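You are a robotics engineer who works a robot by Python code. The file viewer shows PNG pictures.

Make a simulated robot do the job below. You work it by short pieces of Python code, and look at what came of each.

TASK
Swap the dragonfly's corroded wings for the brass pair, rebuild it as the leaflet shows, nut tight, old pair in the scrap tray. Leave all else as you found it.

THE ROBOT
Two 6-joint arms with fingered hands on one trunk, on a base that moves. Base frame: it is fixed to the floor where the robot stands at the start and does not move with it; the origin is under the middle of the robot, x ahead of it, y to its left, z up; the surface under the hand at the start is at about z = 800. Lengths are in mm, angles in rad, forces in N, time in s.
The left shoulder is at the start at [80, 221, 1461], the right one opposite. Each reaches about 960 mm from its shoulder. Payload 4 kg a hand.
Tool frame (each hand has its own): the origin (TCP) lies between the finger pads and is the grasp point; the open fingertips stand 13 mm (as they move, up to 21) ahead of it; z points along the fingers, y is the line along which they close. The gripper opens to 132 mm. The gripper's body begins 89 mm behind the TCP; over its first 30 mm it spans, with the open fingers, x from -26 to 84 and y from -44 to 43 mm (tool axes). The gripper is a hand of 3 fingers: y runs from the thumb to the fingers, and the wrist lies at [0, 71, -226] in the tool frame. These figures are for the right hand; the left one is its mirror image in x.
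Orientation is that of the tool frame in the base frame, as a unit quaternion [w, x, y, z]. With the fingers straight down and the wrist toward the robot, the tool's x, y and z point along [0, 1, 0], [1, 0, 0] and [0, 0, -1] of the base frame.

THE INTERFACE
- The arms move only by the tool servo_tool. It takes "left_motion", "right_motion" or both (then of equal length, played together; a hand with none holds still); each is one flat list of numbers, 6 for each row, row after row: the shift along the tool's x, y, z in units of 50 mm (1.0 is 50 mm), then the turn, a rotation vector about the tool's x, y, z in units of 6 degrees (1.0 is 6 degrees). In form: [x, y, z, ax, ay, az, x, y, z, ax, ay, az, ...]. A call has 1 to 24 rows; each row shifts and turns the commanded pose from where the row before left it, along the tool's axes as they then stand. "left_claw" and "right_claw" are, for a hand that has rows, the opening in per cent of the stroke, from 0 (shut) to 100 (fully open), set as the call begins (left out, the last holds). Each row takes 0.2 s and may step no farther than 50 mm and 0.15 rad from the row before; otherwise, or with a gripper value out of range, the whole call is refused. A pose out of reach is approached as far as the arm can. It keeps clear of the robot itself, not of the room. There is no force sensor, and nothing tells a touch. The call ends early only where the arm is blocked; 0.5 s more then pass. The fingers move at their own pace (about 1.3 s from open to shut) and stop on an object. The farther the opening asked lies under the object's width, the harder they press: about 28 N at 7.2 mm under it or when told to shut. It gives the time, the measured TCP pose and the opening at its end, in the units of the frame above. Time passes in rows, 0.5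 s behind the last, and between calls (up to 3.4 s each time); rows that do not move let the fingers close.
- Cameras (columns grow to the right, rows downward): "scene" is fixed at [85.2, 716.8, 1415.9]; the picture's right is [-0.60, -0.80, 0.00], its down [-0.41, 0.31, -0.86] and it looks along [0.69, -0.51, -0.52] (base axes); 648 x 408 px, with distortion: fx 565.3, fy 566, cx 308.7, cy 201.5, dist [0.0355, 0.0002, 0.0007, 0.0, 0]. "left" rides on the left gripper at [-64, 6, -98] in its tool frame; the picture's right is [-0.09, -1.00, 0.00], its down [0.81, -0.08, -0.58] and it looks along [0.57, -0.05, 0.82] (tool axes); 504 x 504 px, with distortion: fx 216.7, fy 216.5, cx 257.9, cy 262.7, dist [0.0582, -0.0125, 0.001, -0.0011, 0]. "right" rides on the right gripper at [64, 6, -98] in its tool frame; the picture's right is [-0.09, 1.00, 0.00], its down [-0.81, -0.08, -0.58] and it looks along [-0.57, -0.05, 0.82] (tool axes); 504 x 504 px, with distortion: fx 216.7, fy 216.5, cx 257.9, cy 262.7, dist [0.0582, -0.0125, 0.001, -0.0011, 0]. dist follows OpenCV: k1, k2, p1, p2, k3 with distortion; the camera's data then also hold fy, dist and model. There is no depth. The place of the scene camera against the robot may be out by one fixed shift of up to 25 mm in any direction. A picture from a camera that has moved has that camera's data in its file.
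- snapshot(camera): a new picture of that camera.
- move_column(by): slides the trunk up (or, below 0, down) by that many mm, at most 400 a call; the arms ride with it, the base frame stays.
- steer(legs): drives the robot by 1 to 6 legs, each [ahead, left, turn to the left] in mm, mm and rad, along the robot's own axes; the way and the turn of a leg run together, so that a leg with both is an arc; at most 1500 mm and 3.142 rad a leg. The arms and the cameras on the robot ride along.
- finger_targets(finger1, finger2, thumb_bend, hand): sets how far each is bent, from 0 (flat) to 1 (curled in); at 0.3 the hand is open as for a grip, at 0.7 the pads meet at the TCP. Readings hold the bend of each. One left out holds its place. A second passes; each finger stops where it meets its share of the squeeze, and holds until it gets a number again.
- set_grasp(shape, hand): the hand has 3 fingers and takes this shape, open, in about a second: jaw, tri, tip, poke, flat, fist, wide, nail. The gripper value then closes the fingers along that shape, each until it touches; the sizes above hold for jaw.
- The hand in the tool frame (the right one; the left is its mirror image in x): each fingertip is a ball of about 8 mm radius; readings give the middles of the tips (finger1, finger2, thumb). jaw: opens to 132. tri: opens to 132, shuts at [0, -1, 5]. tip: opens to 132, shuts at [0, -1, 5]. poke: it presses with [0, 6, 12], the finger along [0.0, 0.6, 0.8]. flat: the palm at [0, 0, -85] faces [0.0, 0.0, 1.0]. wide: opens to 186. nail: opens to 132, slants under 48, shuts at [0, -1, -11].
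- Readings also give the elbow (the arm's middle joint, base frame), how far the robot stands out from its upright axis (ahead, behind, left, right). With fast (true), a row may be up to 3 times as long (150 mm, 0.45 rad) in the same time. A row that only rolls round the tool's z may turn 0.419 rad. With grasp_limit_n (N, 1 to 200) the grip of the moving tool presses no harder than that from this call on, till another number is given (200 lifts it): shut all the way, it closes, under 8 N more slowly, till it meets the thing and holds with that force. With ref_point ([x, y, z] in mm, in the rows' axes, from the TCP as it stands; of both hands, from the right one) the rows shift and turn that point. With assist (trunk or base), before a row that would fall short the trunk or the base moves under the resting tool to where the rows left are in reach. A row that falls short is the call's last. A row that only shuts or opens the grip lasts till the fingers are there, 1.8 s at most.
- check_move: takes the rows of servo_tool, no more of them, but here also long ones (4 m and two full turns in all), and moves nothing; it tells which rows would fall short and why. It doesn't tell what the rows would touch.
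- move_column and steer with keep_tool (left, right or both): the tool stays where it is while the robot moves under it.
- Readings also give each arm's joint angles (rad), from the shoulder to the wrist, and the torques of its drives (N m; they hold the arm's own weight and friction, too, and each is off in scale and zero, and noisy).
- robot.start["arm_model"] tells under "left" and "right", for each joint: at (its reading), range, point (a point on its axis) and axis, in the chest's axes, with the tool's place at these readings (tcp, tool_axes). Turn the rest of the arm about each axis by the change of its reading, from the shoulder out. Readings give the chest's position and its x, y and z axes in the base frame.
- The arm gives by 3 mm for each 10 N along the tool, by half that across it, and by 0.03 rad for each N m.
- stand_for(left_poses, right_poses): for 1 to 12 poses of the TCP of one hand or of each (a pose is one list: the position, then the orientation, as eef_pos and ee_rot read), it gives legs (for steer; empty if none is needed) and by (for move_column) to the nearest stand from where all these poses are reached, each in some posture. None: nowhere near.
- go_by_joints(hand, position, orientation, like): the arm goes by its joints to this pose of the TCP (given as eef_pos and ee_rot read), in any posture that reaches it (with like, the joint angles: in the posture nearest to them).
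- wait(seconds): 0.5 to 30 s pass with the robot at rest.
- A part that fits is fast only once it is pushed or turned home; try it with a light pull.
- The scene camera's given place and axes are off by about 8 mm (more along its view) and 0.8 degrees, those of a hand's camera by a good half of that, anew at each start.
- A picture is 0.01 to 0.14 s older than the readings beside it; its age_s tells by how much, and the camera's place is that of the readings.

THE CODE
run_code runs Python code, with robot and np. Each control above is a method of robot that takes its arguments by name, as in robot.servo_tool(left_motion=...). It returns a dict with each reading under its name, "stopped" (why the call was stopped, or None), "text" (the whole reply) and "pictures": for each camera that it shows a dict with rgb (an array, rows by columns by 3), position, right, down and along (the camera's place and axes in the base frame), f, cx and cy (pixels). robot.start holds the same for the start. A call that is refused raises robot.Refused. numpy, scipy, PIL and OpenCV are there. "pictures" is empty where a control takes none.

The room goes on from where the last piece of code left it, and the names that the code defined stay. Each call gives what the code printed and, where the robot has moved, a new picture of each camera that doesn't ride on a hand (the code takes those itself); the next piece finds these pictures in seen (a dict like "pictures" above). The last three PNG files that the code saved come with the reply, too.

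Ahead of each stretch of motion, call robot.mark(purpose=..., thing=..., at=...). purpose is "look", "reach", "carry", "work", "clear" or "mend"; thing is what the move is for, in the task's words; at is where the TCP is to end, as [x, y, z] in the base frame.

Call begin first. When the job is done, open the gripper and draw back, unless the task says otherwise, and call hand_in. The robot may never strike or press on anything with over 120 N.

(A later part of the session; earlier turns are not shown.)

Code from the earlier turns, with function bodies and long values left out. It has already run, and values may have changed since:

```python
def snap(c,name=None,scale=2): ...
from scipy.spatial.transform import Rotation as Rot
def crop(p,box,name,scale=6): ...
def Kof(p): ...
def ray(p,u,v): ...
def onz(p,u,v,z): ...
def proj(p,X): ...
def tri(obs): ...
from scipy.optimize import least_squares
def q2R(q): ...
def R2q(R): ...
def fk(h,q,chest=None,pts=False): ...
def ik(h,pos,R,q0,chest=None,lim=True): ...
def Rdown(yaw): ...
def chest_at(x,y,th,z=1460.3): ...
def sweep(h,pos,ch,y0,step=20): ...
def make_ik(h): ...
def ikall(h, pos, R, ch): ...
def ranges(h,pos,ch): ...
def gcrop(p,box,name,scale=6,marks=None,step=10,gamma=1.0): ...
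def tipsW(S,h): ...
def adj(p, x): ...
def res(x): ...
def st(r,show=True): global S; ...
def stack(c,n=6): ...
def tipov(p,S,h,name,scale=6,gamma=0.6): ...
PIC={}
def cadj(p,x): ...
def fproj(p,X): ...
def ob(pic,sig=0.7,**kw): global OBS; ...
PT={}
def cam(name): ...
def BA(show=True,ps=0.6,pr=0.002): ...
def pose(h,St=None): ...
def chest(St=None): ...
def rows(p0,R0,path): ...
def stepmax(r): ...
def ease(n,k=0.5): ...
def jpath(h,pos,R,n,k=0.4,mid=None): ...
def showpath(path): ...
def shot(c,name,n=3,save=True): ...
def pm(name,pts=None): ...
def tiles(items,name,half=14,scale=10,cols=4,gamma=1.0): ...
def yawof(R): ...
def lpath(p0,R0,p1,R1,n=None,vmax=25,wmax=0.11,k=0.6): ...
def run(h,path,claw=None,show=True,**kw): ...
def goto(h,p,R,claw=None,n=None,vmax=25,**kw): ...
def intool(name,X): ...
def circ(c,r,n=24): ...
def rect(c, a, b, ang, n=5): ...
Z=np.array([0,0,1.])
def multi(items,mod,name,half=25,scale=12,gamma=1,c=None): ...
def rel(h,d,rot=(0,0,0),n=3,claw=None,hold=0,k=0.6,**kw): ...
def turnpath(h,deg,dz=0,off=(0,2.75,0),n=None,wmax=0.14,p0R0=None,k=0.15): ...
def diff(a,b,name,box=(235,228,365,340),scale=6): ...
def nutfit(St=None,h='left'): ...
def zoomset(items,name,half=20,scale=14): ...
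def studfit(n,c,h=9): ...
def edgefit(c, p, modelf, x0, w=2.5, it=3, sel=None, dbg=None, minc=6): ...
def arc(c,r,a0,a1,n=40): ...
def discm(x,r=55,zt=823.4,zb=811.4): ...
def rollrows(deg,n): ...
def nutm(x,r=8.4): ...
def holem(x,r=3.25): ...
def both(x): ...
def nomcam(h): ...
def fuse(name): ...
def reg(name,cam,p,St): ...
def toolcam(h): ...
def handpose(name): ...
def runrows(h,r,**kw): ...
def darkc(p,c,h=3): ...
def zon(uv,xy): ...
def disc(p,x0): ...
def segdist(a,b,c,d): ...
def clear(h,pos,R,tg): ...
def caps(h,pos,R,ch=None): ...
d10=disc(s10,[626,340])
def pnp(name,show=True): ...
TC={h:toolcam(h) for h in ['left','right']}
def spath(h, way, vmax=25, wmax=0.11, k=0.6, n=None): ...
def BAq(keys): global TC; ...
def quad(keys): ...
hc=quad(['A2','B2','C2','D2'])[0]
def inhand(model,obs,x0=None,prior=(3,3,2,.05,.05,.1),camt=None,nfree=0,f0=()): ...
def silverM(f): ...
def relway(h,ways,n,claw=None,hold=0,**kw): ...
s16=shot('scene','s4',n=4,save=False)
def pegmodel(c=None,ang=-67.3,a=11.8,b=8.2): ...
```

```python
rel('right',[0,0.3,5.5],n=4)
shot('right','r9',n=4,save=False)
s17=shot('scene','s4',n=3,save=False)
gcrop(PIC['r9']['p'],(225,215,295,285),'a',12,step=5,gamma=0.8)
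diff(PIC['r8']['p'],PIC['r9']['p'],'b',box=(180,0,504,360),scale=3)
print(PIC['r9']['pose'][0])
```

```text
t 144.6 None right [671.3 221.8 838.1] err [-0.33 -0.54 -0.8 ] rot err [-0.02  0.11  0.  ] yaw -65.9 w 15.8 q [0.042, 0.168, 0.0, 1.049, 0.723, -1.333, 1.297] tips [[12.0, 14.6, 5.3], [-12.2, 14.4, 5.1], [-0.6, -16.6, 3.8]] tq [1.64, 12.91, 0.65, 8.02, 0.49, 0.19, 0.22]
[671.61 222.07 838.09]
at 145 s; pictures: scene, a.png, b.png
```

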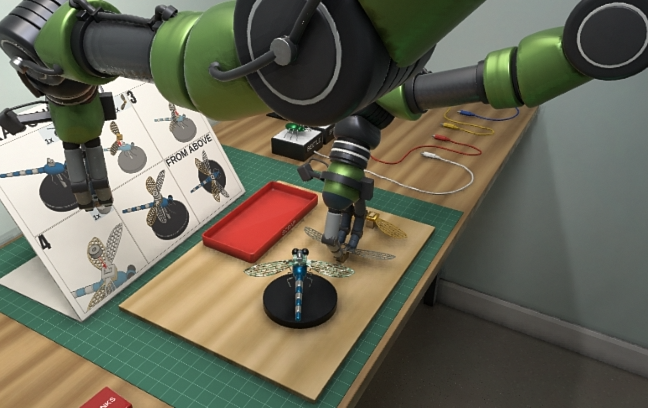

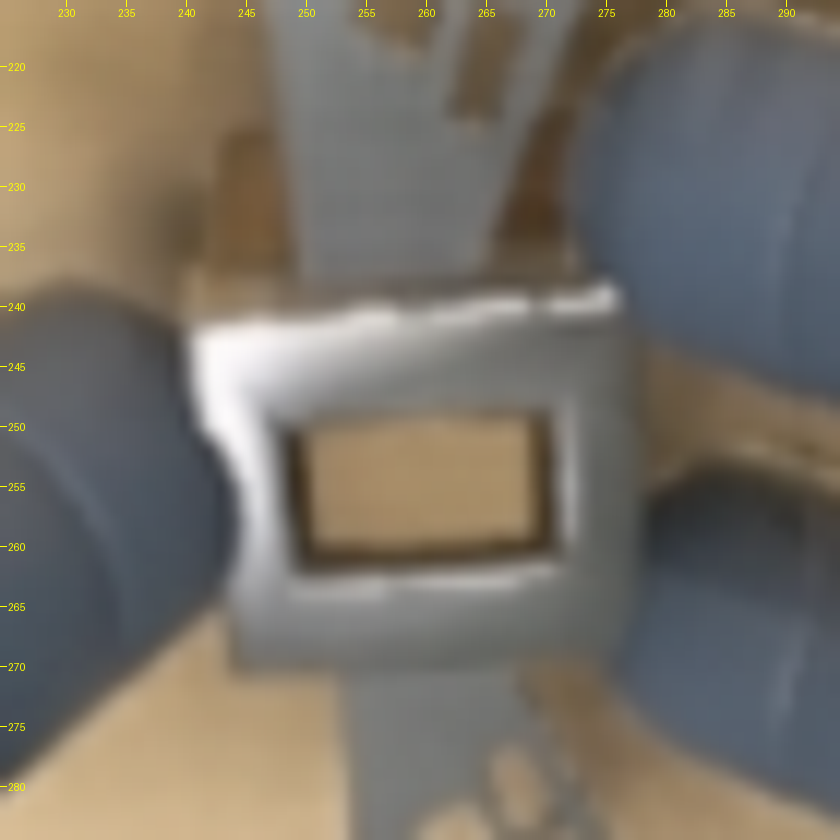

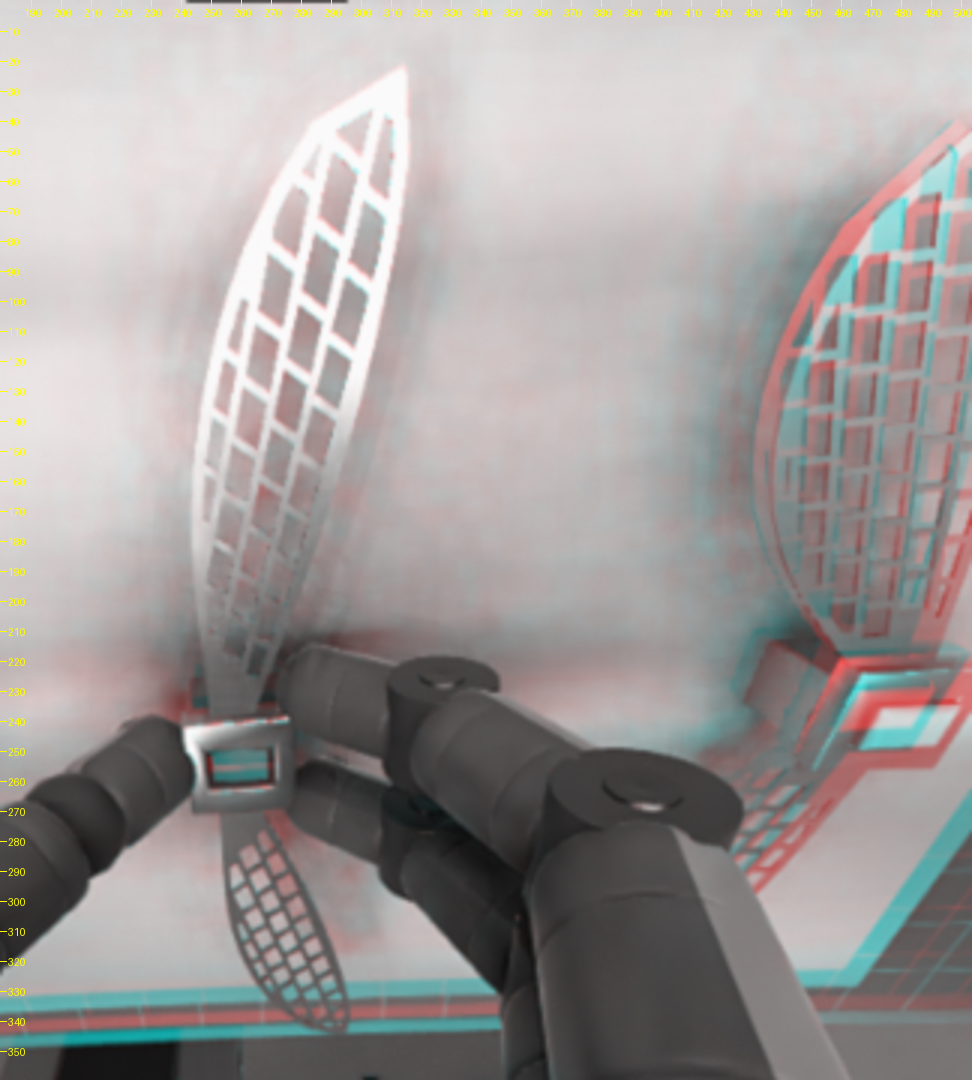

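```python
rel('right',[0,0,4.0],n=3)
shot('right','r10',n=2,save=False)
robot.mark(purpose='clear',thing="the silver wings",at=[671,222,862])
p,R=pose('right')
run('right',[(p,R),(p,R),(p+Z*8,R),(p+Z*26,R)],claw=24)
shot('right','r11',n=3)
s18=shot('scene','s4',n=3,save=False)
diff(PIC['r9']['p'],PIC['r10']['p'],'b',box=(180,0,504,360),scale=3)
gcrop(s18,(280,215,410,280),'c',9)
```

```text
t 145.7 None right [672.3 221.8 835.6] err [ 1.   -0.01  1.5 ] rot err [0. 0. 0.] yaw -65.9 w 16.3 q [0.04, 0.173, 0.0, 1.03, 0.724, -1.323, 1.288] tips [[12.0, 14.6, 5.3], [-12.2, 14.4, 5.1], [-0.7, -15.3, 3.2]] tq [1.06, 12.89, 1.18, 8.01, 0.53, 0.38, 0.31]
t 147.9 None right [670.2 221.9 860.8] err [-2.1  0.1 -0.8] rot err [ 0.02 -0.11 -0.  ] yaw -65.9 w 30.9 q [0.04, 0.136, 0.0, 1.161, 0.712, -1.391, 1.351] tips [[12.7, 24.0, 5.0], [-11.7, 23.6, 4.6], [0.1, -24.9, 4.1]] tq [2.14, 10.45, 0.16, 7.71, 0.28, -0.24, 0.47]
at 148 s; pictures: scene, r11.png, b.png, c.png
```

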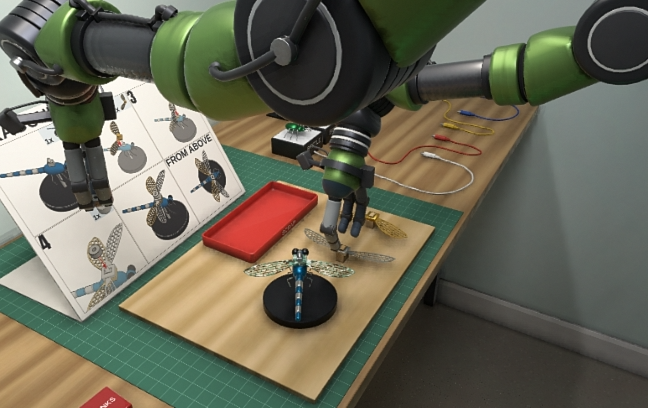

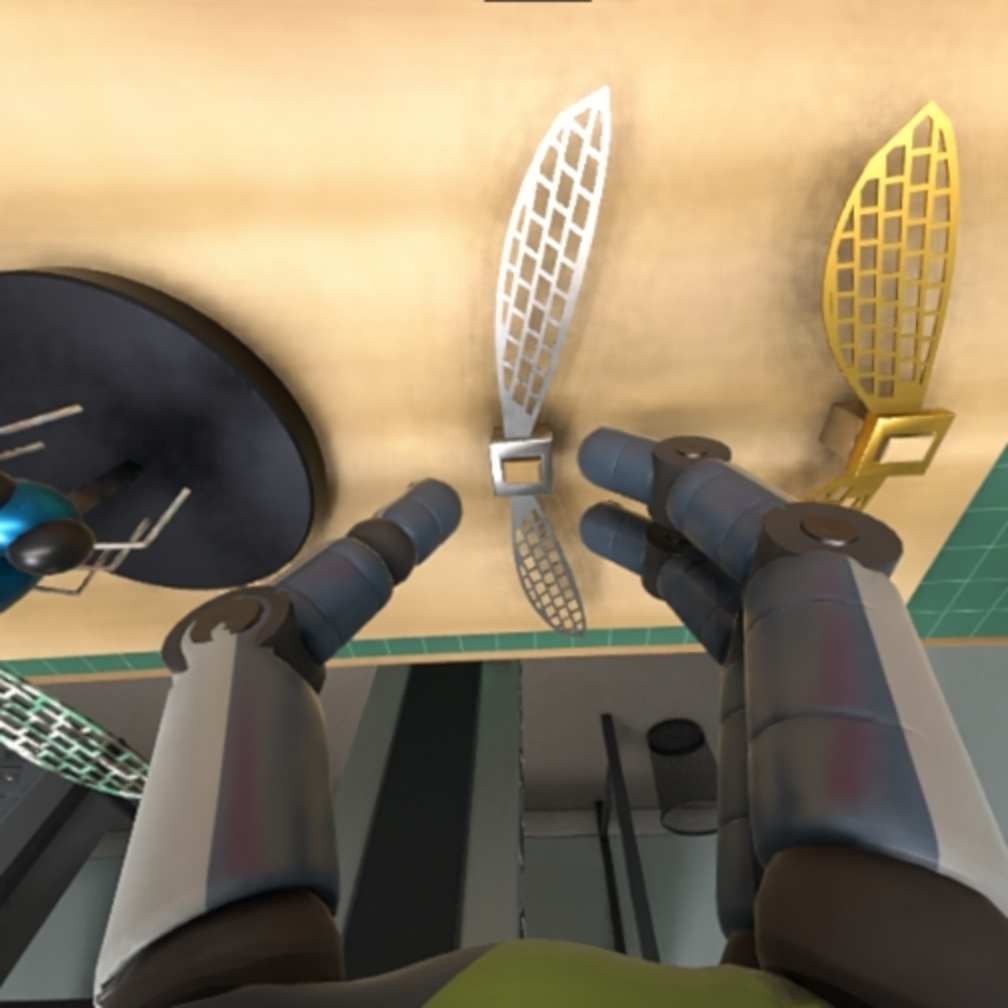

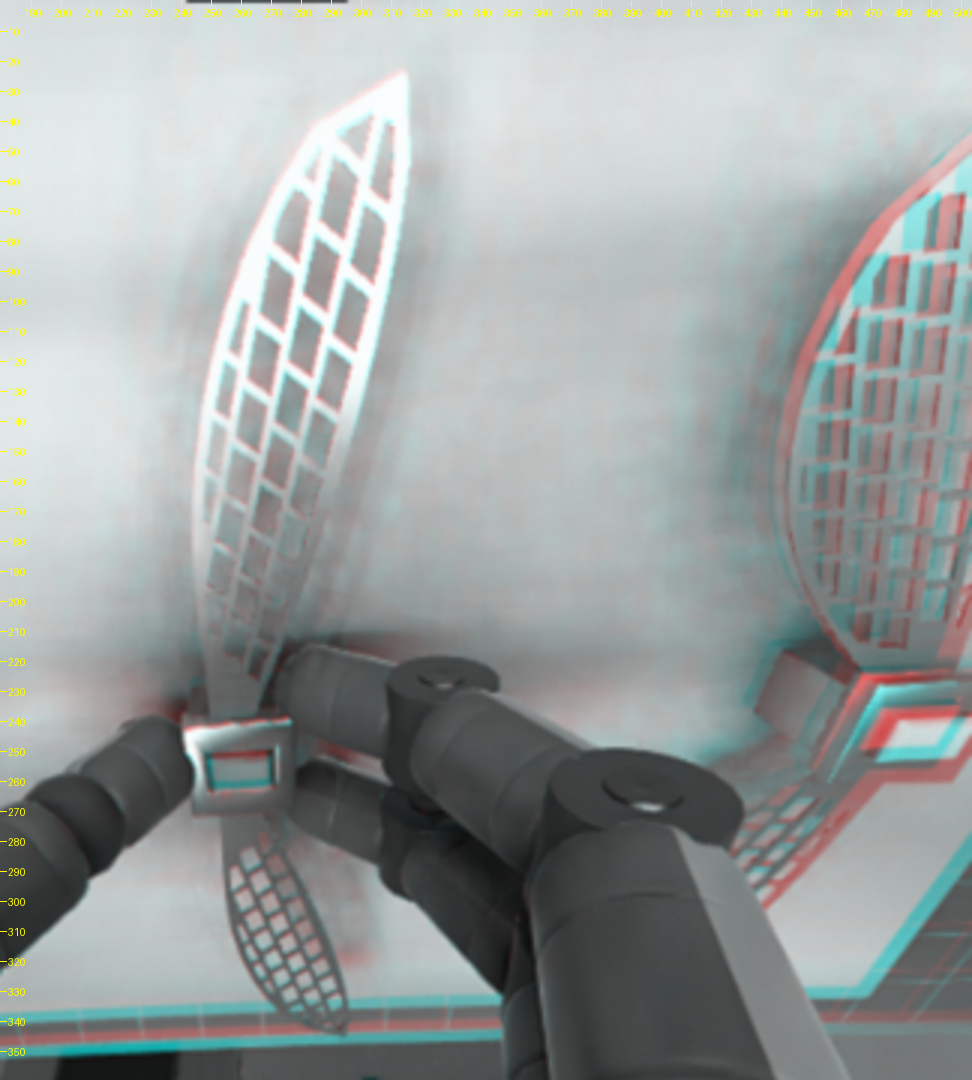

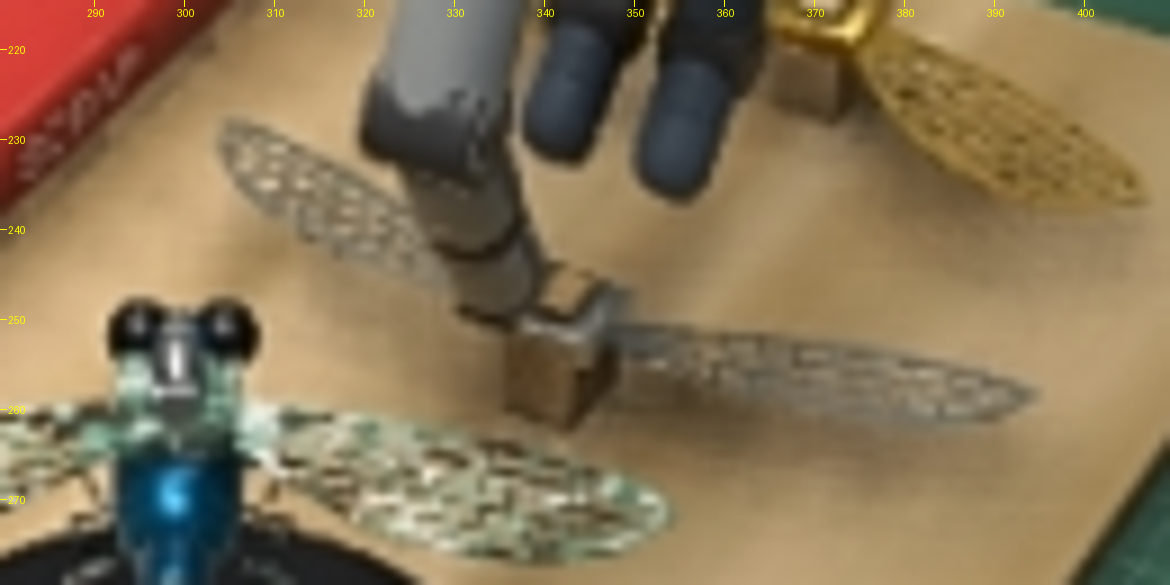

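```python
p,R=pose('right');Rg=Rdown(-36.9);hov=np.array([624.3,341.1,922])
path=spath('right',[(p+[-3,10,45],-63),((p+hov)/2*[1,1,0]+Z*932,-51),(hov+Z*9,Rg),(hov,Rg)]);print([a.round().tolist() for a,b in path],stepmax(rows(p,R,path)))
robot.mark(purpose='reach',thing="the corroded wings",at=[float(x) for x in hov])
run('right',path)
shot('right','r12',n=5)
s19=shot('scene','s4',n=4,save=False);print(disc(s19,[626,340]),d10)
gcrop(PIC['r12']['p'],(215,185,315,275),'a',11,step=5,gamma=0.8)
tiles([('r12',k) for k in ['hF2','hN2','tail2','eyeF2','bc2']],'b',half=12,scale=12)
```

```text
[[670.0, 223.0, 874.0], [669.0, 226.0, 892.0], [667.0, 234.0, 909.0], [659.0, 253.0, 924.0], [648.0, 279.0, 932.0], [637.0, 308.0, 932.0], [627.0, 334.0, 932.0], [624.0, 341.0, 931.0], [624.0, 341.0, 922.0]] (np.float64(31.211138703502954), np.float64(0.10045501213846))
t 150.7 None right [625.2 343.5 921.6] err [ 0.9  2.4 -0.4] rot err [-0.1   0.46  0.24] yaw -36.7 w 30.9 q [-0.264, 0.253, 0.0, 1.189, 0.675, -1.639, 1.295] tips [[12.7, 24.0, 5.0], [-11.7, 23.6, 4.6], [0.1, -24.9, 4.1]] tq [0.01, 12.76, 0.32, 8.92, 0.39, -0.25, 0.47]
(array([625.95, 339.9 ]), np.int64(79), np.float64(0.19875346294253468)) (array([625.98, 339.9 ]), np.int64(79), np.float64(0.1028038031629945))
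at 151 s; pictures: scene, r12.png, a.png, b.png
```

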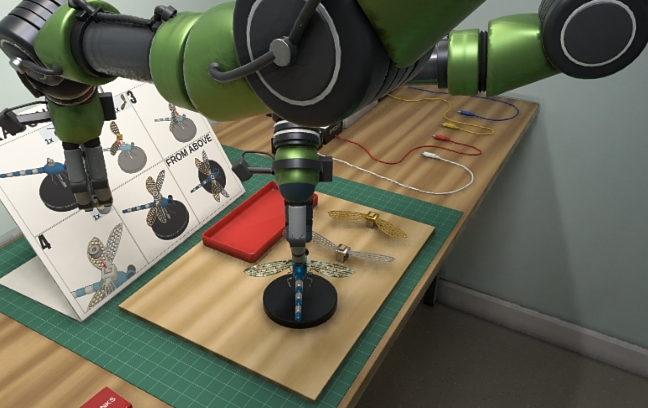

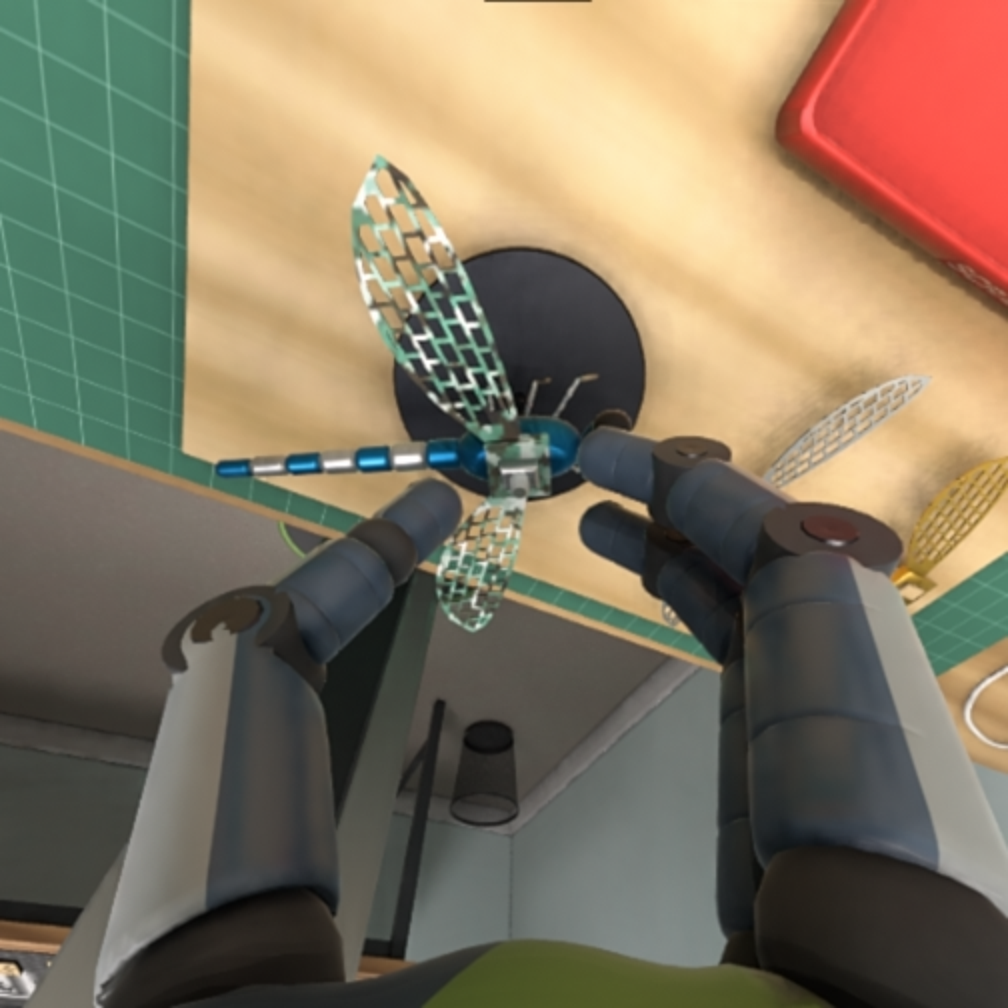

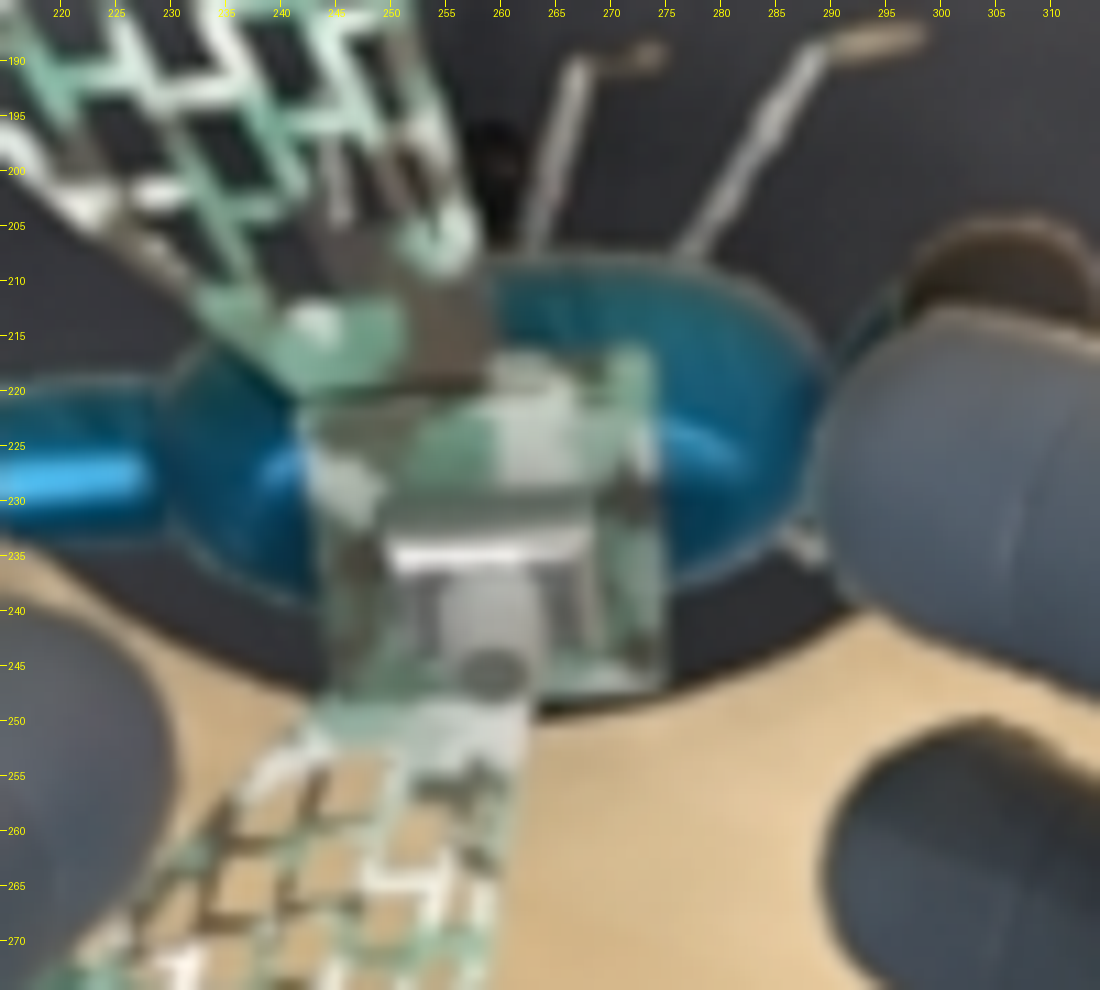

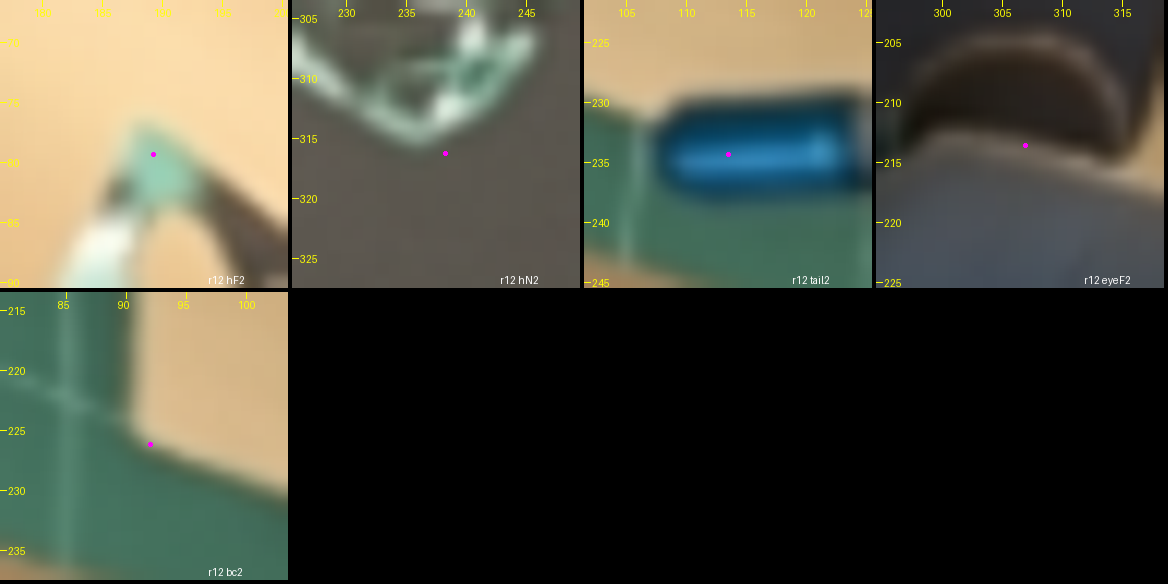

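```python
ob('r12',0.5,hF2=(188.1,76,1.2),hN2=(236,315.8,1.2),tail2=(111.8,233.9),eyeF2=(305.8,212.6),bc2=(90.7,226),stud=(259.3,245.7,0.3))
ob('r4',0.3,stud=(259,260.7));ob('r3',0.3,stud=(257.4,231.3));ob('s10',0.7,stud=(299.1,251.2));ob('l40',0.7,stud=(252,214.7))
BAq('stud hF2 hN2 tail2 eyeF2 A2'.split());print(handpose('r12')[0])
def hindM(f):
    t=f[0] if len(f) else 2.8
    return dict(F=(78.04,-24.9,t),N=(-78.04,-24.9,t),A=(9.7,-9.7,0),B=(9.7,9.7,0),C=(-9.7,9.7,0),D=(-9.7,-9.7,0))
xh=inhand(hindM,dict(F=(188.1,76),N=(236,315.8),A=(242,222),B=(274,219.8),C=(275.3,247.3),D=(244.3,249)),x0=[0,0,26,0,0,0],prior=(5,5,5,.01,.01,.1),f0=(2.8,))
print('stud',intool('r12',PT['stud']),'axis',intool('r12',np.r_[hc[:2],895.7]))
```

```text
scene [-9.3  13.14 21.64] [-0.78  0.21  0.31] sd [1.72 1.82 1.23]
left [-2.09  1.16  6.63] [-0.13  0.15 -0.67] sd [0.36 0.32 0.43]
right [-1.16  1.15 -0.68] [ 0.31  0.03 -0.02] sd [0.51 0.44 0.47]
      A2 [622.33 354.66 901.81] [0.38 0.41 0.68] r3:0.6 l40:0.2 s10:0.1 r4:0.3
   eyeF2 [653.64 328.16 884.06] [0.37 0.48 0.74] r3:0.4 l40:0.2 s10:0.6 r12:0.1
     hF2 [651.02 418.54 892.61] [0.41 0.37 0.83] r3:0.5 l40:0.4 s10:0.4 r4:0.9 r12:1.3
     hN2 [556.85 294.42 893.44] [0.55 0.52 0.6 ] r3:0.3 s10:0.3 r4:0.3 r7:0.7 r12:1.1
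    stud [623.67 340.54 908.39] [0.46 0.55 1.  ] r12:0.1 r4:0.3 r3:0.4 s10:0.8 l40:1.1
   tail2 [541.54 404.83 880.52] [0.51 0.35 0.64] r3:0.3 l40:0.3 s10:0.2 r4:0.4 r12:0.2
[625.18 342.   921.65]
pos [-1.08 -0.57 25.22] rot [0.03 0.16 0.91] free [3.26] sd [0.24 0.14 0.56] [0.55 0.45 0.2 ] res 2.0
stud [-1.98 -0.28 13.27] axis [-1.02 -0.19 25.96]
at 151 s; pictures: none, as the robot has not moved
```

```python
def ellsil(c,cen,R,ax,n=60):
    # silhouette of an ellipsoid, as 3D points and tangents
    o=(R.T@(c['position']-cen))/ax;d=np.linalg.norm(o);m=o/d**2;r=np.sqrt(1-1/d**2)
    e1=np.cross(o,[0,1,0.01]);e1/=np.linalg.norm(e1);e2=np.cross(o/d,e1);t=np.linspace(0,2*np.pi,n,endpoint=False)[:,None]
    P=(m+r*(e1*np.cos(t)+e2*np.sin(t)))*ax;T=(-e1*np.sin(t)+e2*np.cos(t))*ax
    return P@R.T+cen,(T/np.linalg.norm(T,axis=1)[:,None])@R.T
Rb=Rdown(-37.3);c12=cam('r12')
pts=[(262,207.5),(270,207.5),(278,209.5),(285,213.5),(289,218.5),(285,231.5),(279,236),(242,239),(235,236),(230.5,231),(229.5,224),(233,217.5)]
def f(x):
    cen=np.r_[hc[:2],x[0]]+Rb[:,1]*x[1];P=fproj(c12,ellsil(c12,cen,Rb,np.array([x[2],x[3],x[2]]),720)[0]);return [np.linalg.norm(P-p,axis=1).min() for p in pts]
o=least_squares(f,[880,0,10,21],diff_step=None,x_scale=1,method='trf',max_nfev=200);print(o.x,o.fun)
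x=o.x;cen=np.r_[hc[:2],x[0]]+Rb[:,1]*x[1]
t=np.linspace(0,np.pi,400);E=np.stack([x[1]+x[3]*np.cos(t),x[0]+x[2]*np.sin(t)],1)
for y in (-17,-19,-22):
    print(y,[round(np.linalg.norm(E-[y,z],axis=1).min(),1) for z in (893,894,895,896)])
gcrop(PIC['r12']['p'],(215,185,315,275),'a',9,fproj(c12,ellsil(c12,cen,Rb,np.array([x[2],x[3],x[2]]))[0]),step=5,gamma=0.8)
```

```text
[880.81   0.06  11.58  21.17] [0.34 0.24 0.26 0.13 0.08 0.4  0.15 0.07 0.44 0.15 0.22 0.18]
-17 [np.float64(4.5), np.float64(5.4), np.float64(6.3), np.float64(7.2)]
-19 [np.float64(5.5), np.float64(6.4), np.float64(7.2), np.float64(8.1)]
-22 [np.float64(7.3), np.float64(8.1), np.float64(8.9), np.float64(9.7)]
at 151 s; pictures: a.png
```

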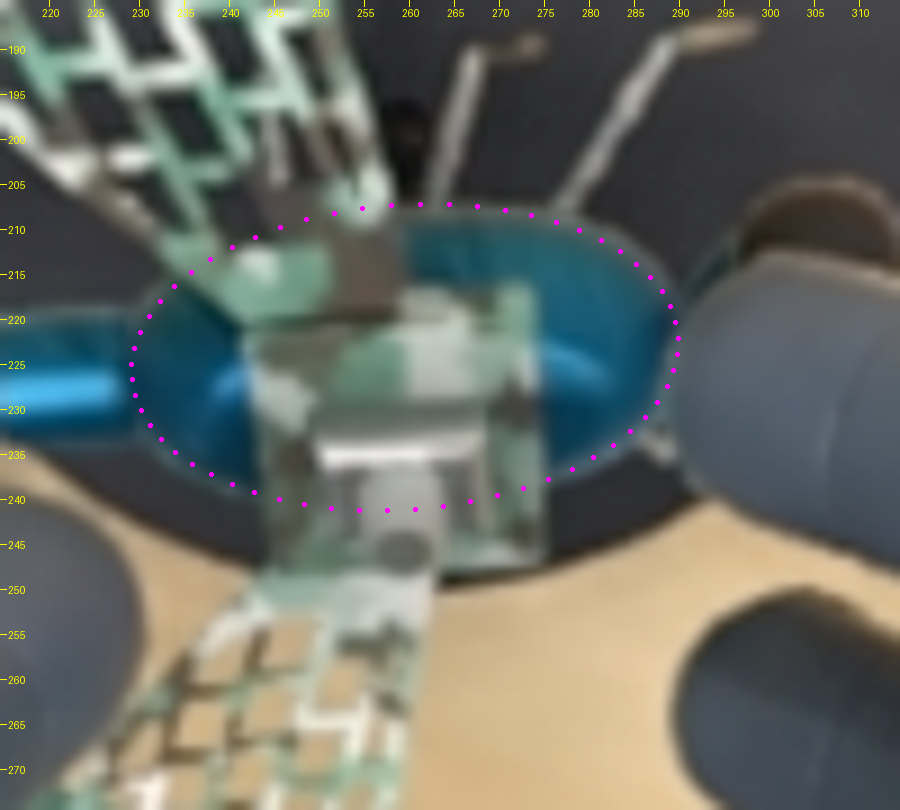

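```python
robot.mark(purpose='reach',thing="the corroded wings",at=[624,341,898])
rel('right',[-0.45,-0.3,23.2],n=4,claw=21)
shot('right','r13',n=3,save=False)
s20=shot('scene','s4',n=3,save=False)
gcrop(PIC['r13']['p'],(205,200,315,295),'a',9,step=5,gamma=0.8)
tiles([('r13',k) for k in ['hF2','hN2','tail2','bc2']],'b',half=12,scale=12)
print(PIC['r13']['pose'][0])
```

```text
t 151.9 None right [624.  338.9 899.8] err [-0.5  -4.38  1.39] rot err [0. 0. 0.] yaw -36.7 w 27.0 q [-0.264, 0.267, 0.0, 1.103, 0.674, -1.583, 1.25] tips [[11.8, 22.2, 4.3], [-11.8, 21.5, 4.7], [0.3, -21.6, 4.5]] tq [0.95, 14.1, 1.03, 8.44, 0.42, -0.11, 0.4]
[623.82 340.23 899.43]
at 152 s; pictures: scene, a.png, b.png
```

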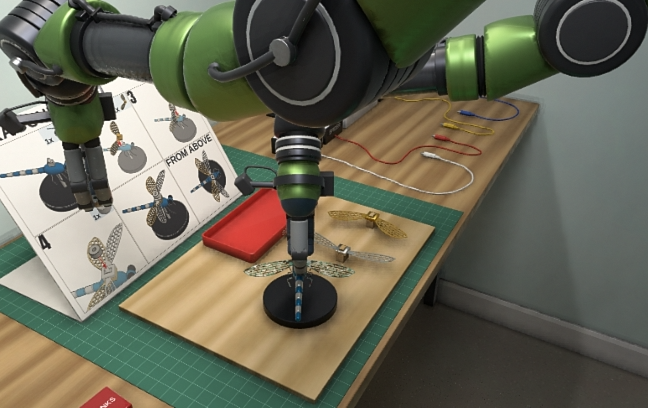

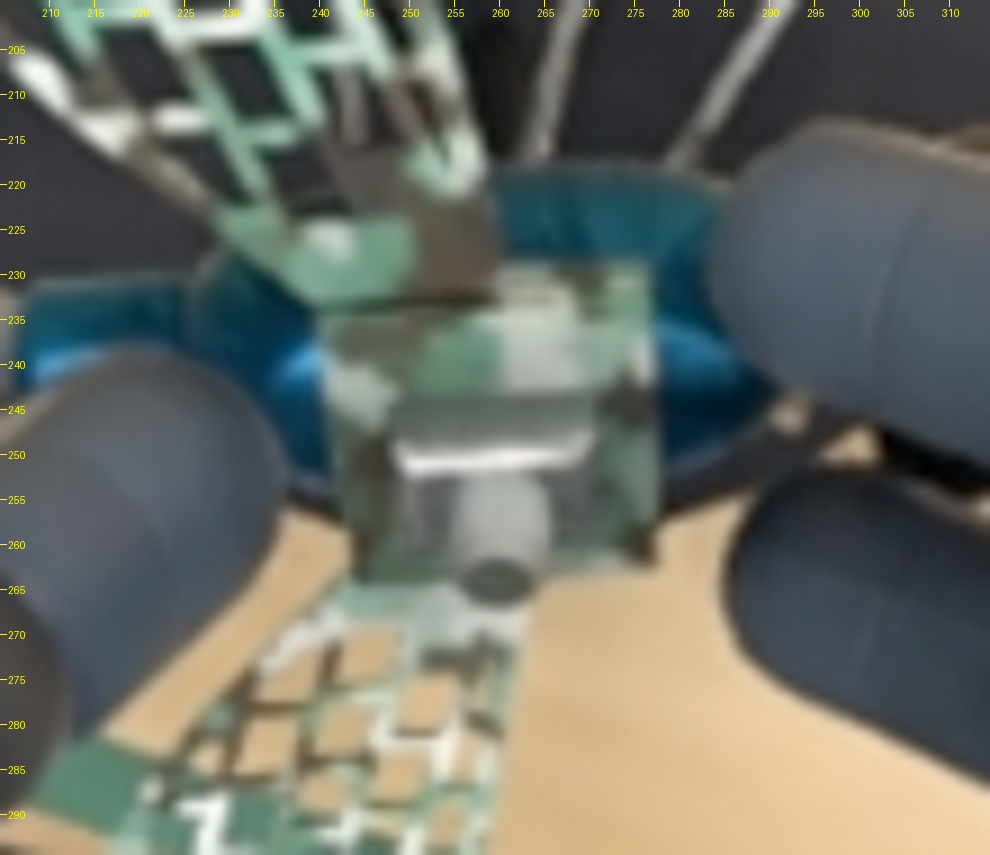

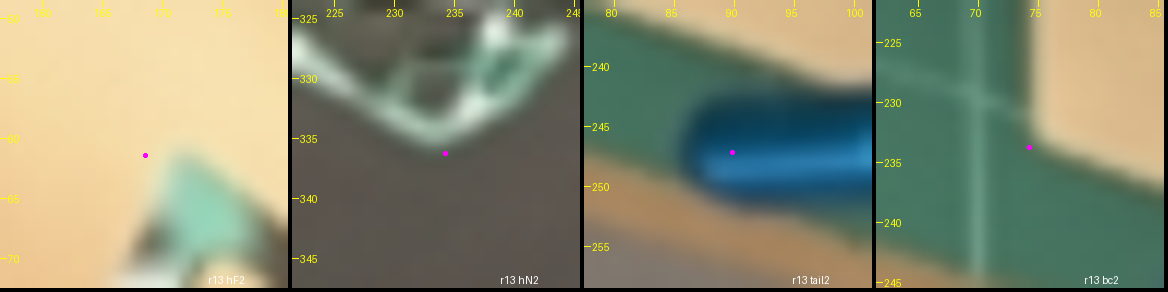

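```python
ob('r13',0.5,tail2=(90.8,247),bc2=(74.6,233.5),stud=(259.8,264.3,0.3))
pnp('r13');print(handpose('r13')[0],intool('r13',PT['stud']),intool('r13',np.r_[hc[:2],896]))
xh=inhand(hindM,dict(F=(171.2,60.2),N=(233.2,335.8),A=(239.8,235.8),B=(277,233),C=(277.7,262.7),D=(243.5,264.6)),x0=[0,0,3,0,0,0],prior=(5,5,5,.01,.01,.1),f0=(2.8,))
```

```text
r13 [-0.37  0.03 -0.16] [-0.02  0.01 -0.02] {'tail2': 0.2, 'bc2': 0.2, 'stud': 0.0}
[623.59 340.48 899.61] [ 0.02 -0.01 -8.78] [1.   0.09 3.6 ]
pos [ 0.65 -0.17  4.38] rot [0.1  0.73 1.13] free [1.8] sd [0.23 0.12 0.44] [0.54 0.4  0.19] res 1.5
at 152 s; pictures: none, as the robot has not moved
```

```python
p,R=pose('right');p1=p+R@np.array([1.1,0,1.9])
run('right',[(p1,R)]*2)
run('right',[pose('right')]*4,claw=0,grasp_limit_n=12)
shot('right','r14',n=3,save=False)
gcrop(PIC['r14']['p'],(205,200,315,295),'a',9,step=5,gamma=0.8)
diff(PIC['r13']['p'],PIC['r14']['p'],'b',box=(80,0,400,360),scale=3)
print(PIC['r14']['pose'][0])
```

```text
t 152.5 None right [625.1 342.2 899.4] err [0.46 2.42 1.51] rot err [ 0.1   0.05 -0.1 ] yaw -36.8 w 27.3 q [-0.264, 0.276, 0.0, 1.087, 0.675, -1.578, 1.246] tips [[11.8, 22.2, 4.3], [-11.8, 21.5, 4.7], [0.3, -21.6, 4.5]] tq [0.55, 14.63, 0.81, 7.28, 0.38, 0.23, 0.37]
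t 153.6 None right [625.8 342.7 899.4] err [0.7 0.5 0. ] rot err [-0.2 -0.1  0. ] yaw -36.8 w 20.6 q [-0.264, 0.276, 0.0, 1.089, 0.674, -1.576, 1.248] tips [[12.4, 14.8, 5.0], [-11.5, 18.4, 4.9], [0.4, -17.7, 2.8]] tq [0.51, 12.95, 0.51, 6.8, 0.29, -0.23, 0.49]
[626.39 343.49 898.97]
at 154 s; pictures: scene, a.png, b.png
```

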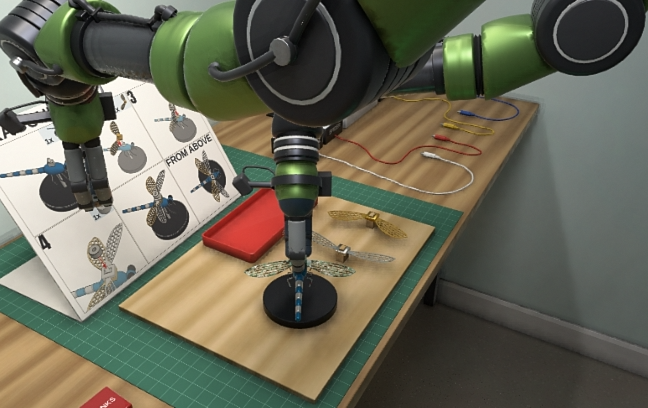

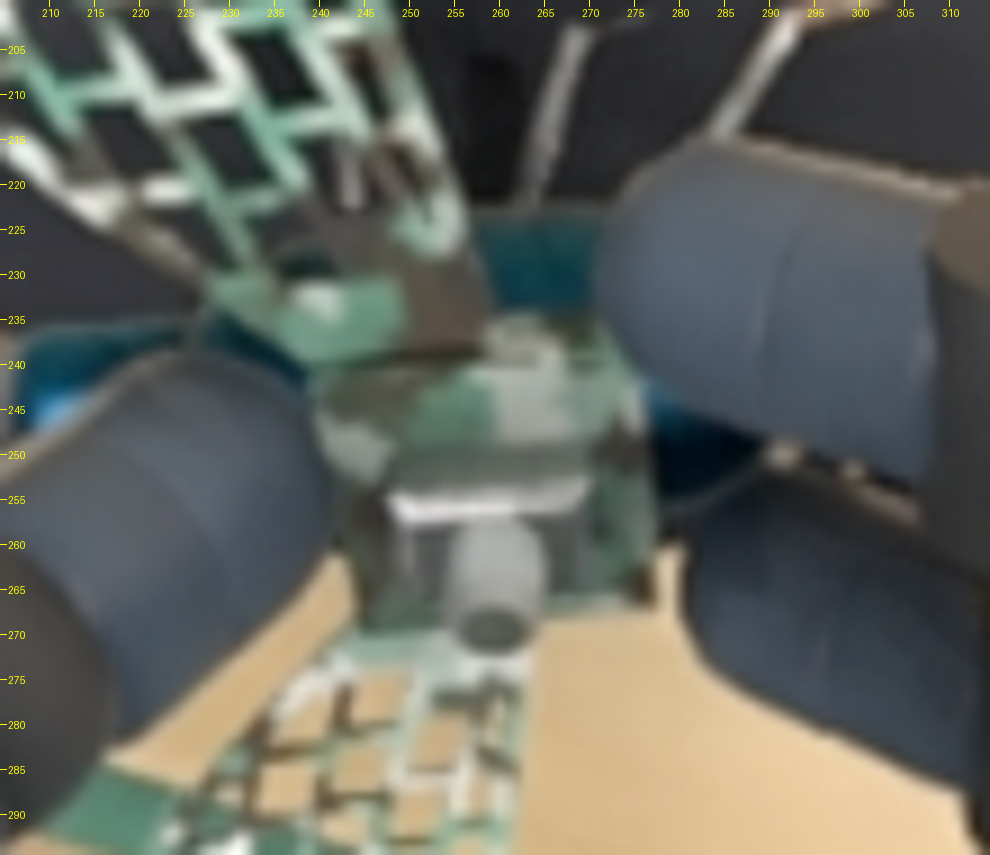

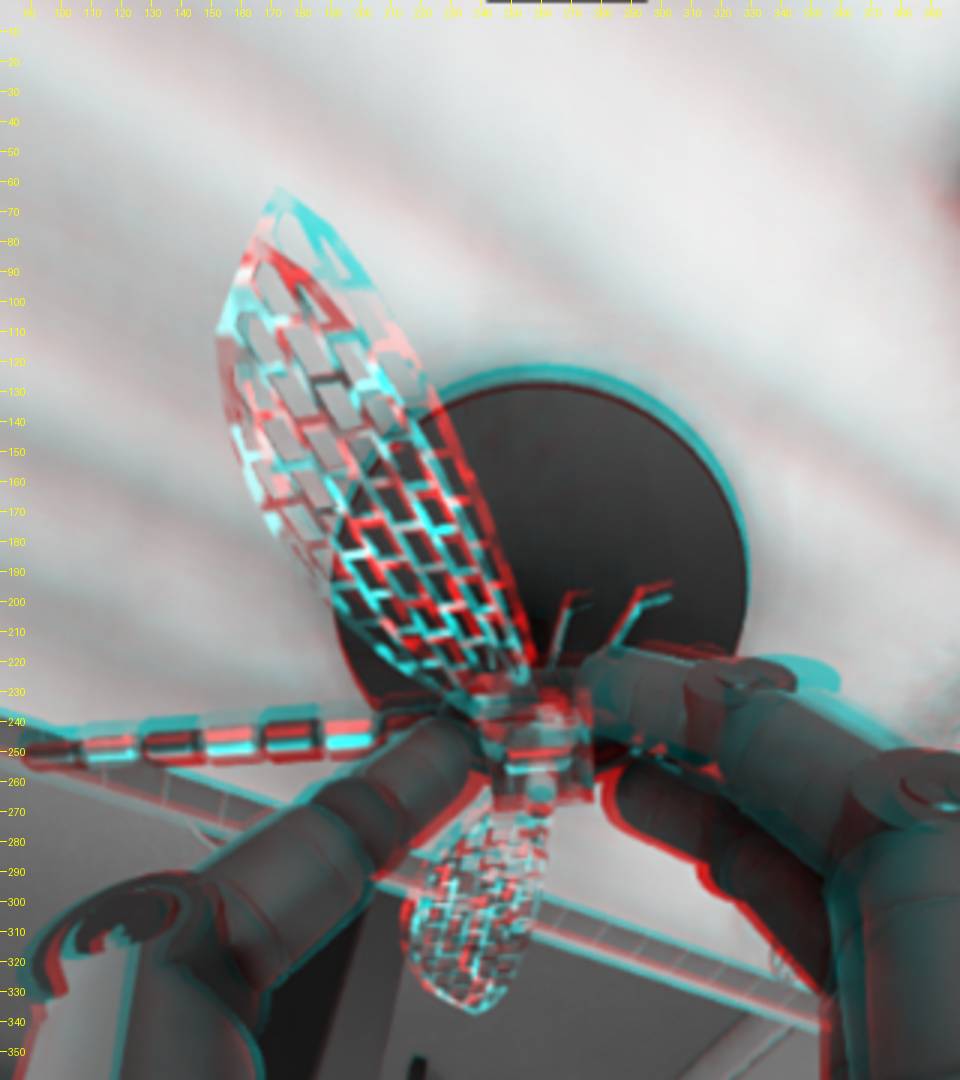

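```python
robot.mark(purpose='carry',thing="the corroded wings",at=[625,341,903])
rel('right',[-0.9,0,-4.5],n=3,hold=1)
shot('right','r15',n=3,save=False)
s21=shot('scene','s4',n=3,save=False)
gcrop(PIC['r15']['p'],(205,200,315,295),'a',9,step=5,gamma=0.8)
diff(PIC['r14']['p'],PIC['r15']['p'],'b',box=(80,0,400,360),scale=3)
diff(s20,s21,'c')
print(PIC['r15']['pose'][0])
```

```text
t 155.0 None right [625.2 342.5 901.3] err [-0.09  0.5  -2.61] rot err [-0.1  -0.05  0.  ] yaw -36.8 w 18.0 q [-0.267, 0.269, 0.0, 1.107, 0.674, -1.583, 1.255] tips [[12.0, 15.9, 5.2], [-11.9, 17.0, 4.8], [0.8, -16.3, 3.5]] tq [0.12, 12.72, 1.07, 7.33, 0.72, -0.91, 0.7]
[625.55 343.18 901.05]
at 155 s; pictures: scene, a.png, b.png, c.png
```

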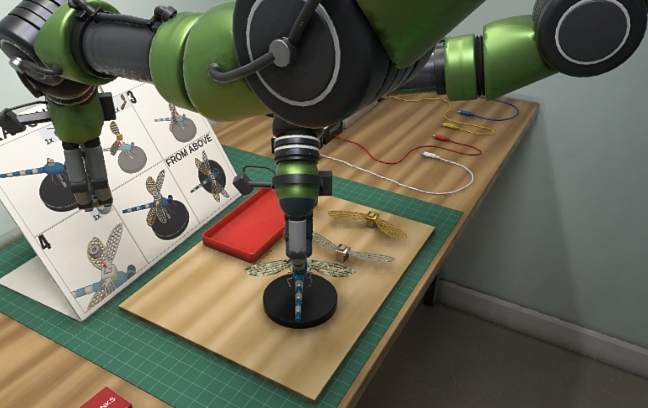

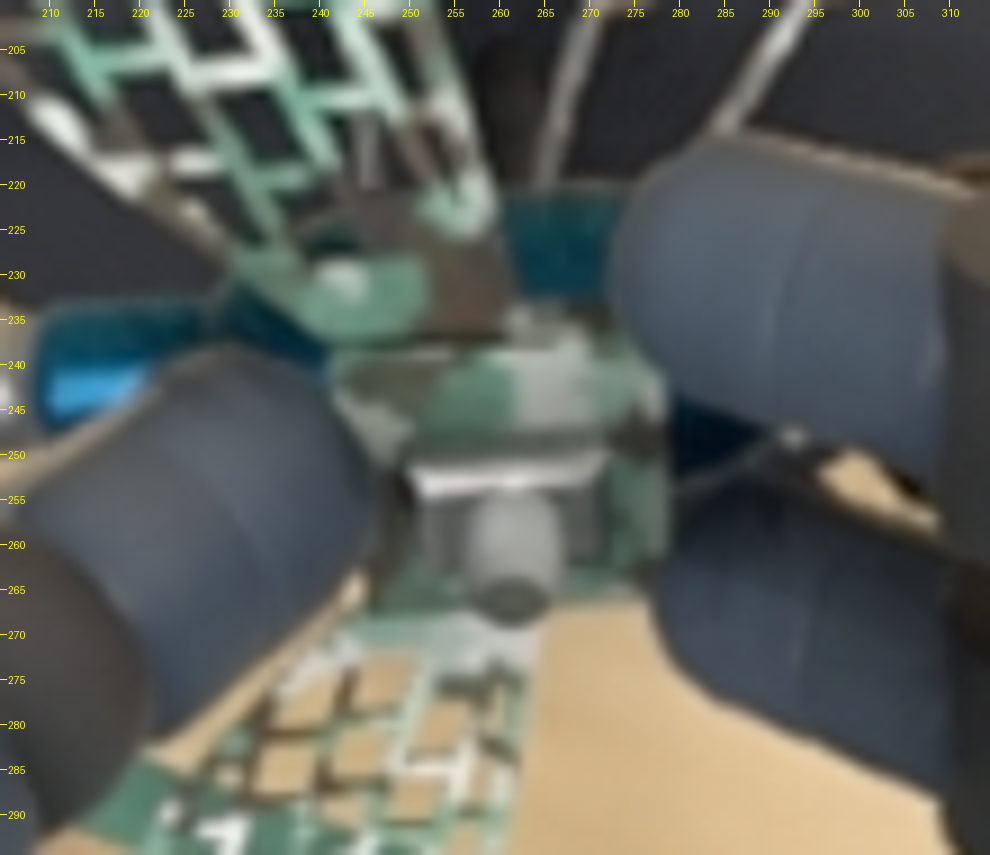

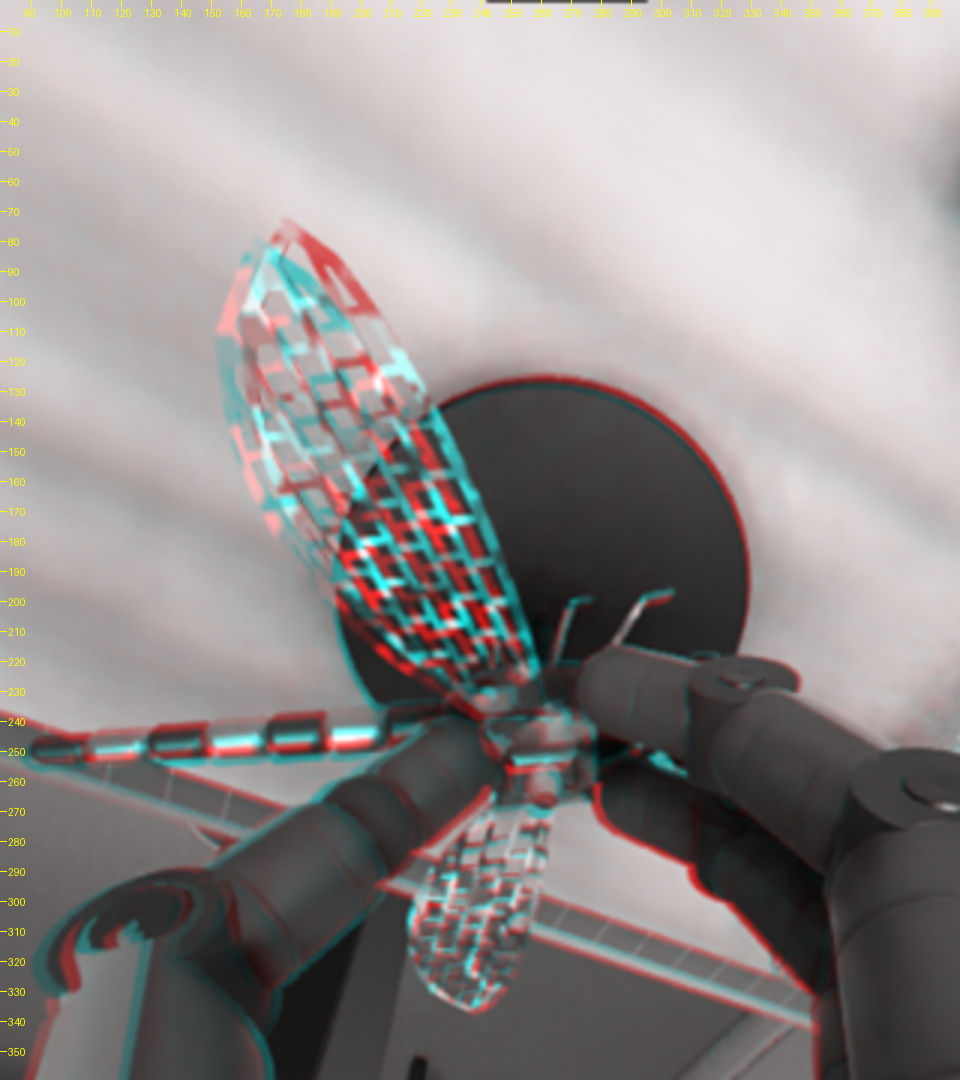

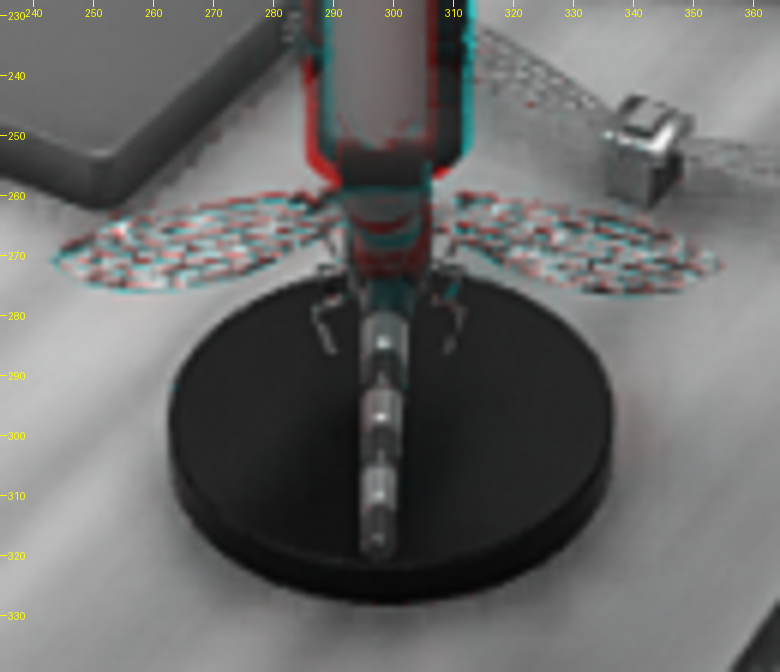

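```python
rel('right',[0,0,-6],n=3,hold=1)
shot('right','r16',n=3,save=False)
s22=shot('scene','s4',n=3,save=False)
gcrop(PIC['r16']['p'],(205,200,315,295),'a',9,step=5,gamma=0.8)
diff(PIC['r15']['p'],PIC['r16']['p'],'b',box=(80,0,400,360),scale=3)
diff(s21,s22,'c')
print(PIC['r16']['pose'][0])
```

```text
t 156.1 None right [624.7 342.5 906.9] err [-0.54 -0.03 -0.4 ] rot err [ 0.15 -0.05 -0.  ] yaw -36.8 w 18.6 q [-0.265, 0.262, 0.0, 1.133, 0.674, -1.599, 1.267] tips [[12.4, 15.5, 5.3], [-12.2, 16.1, 5.1], [0.8, -16.3, 3.5]] tq [0.13, 11.44, 0.52, 8.01, 0.62, -1.03, 0.93]
[624.55 342.73 907.17]
at 156 s; pictures: scene, a.png, b.png, c.png
```

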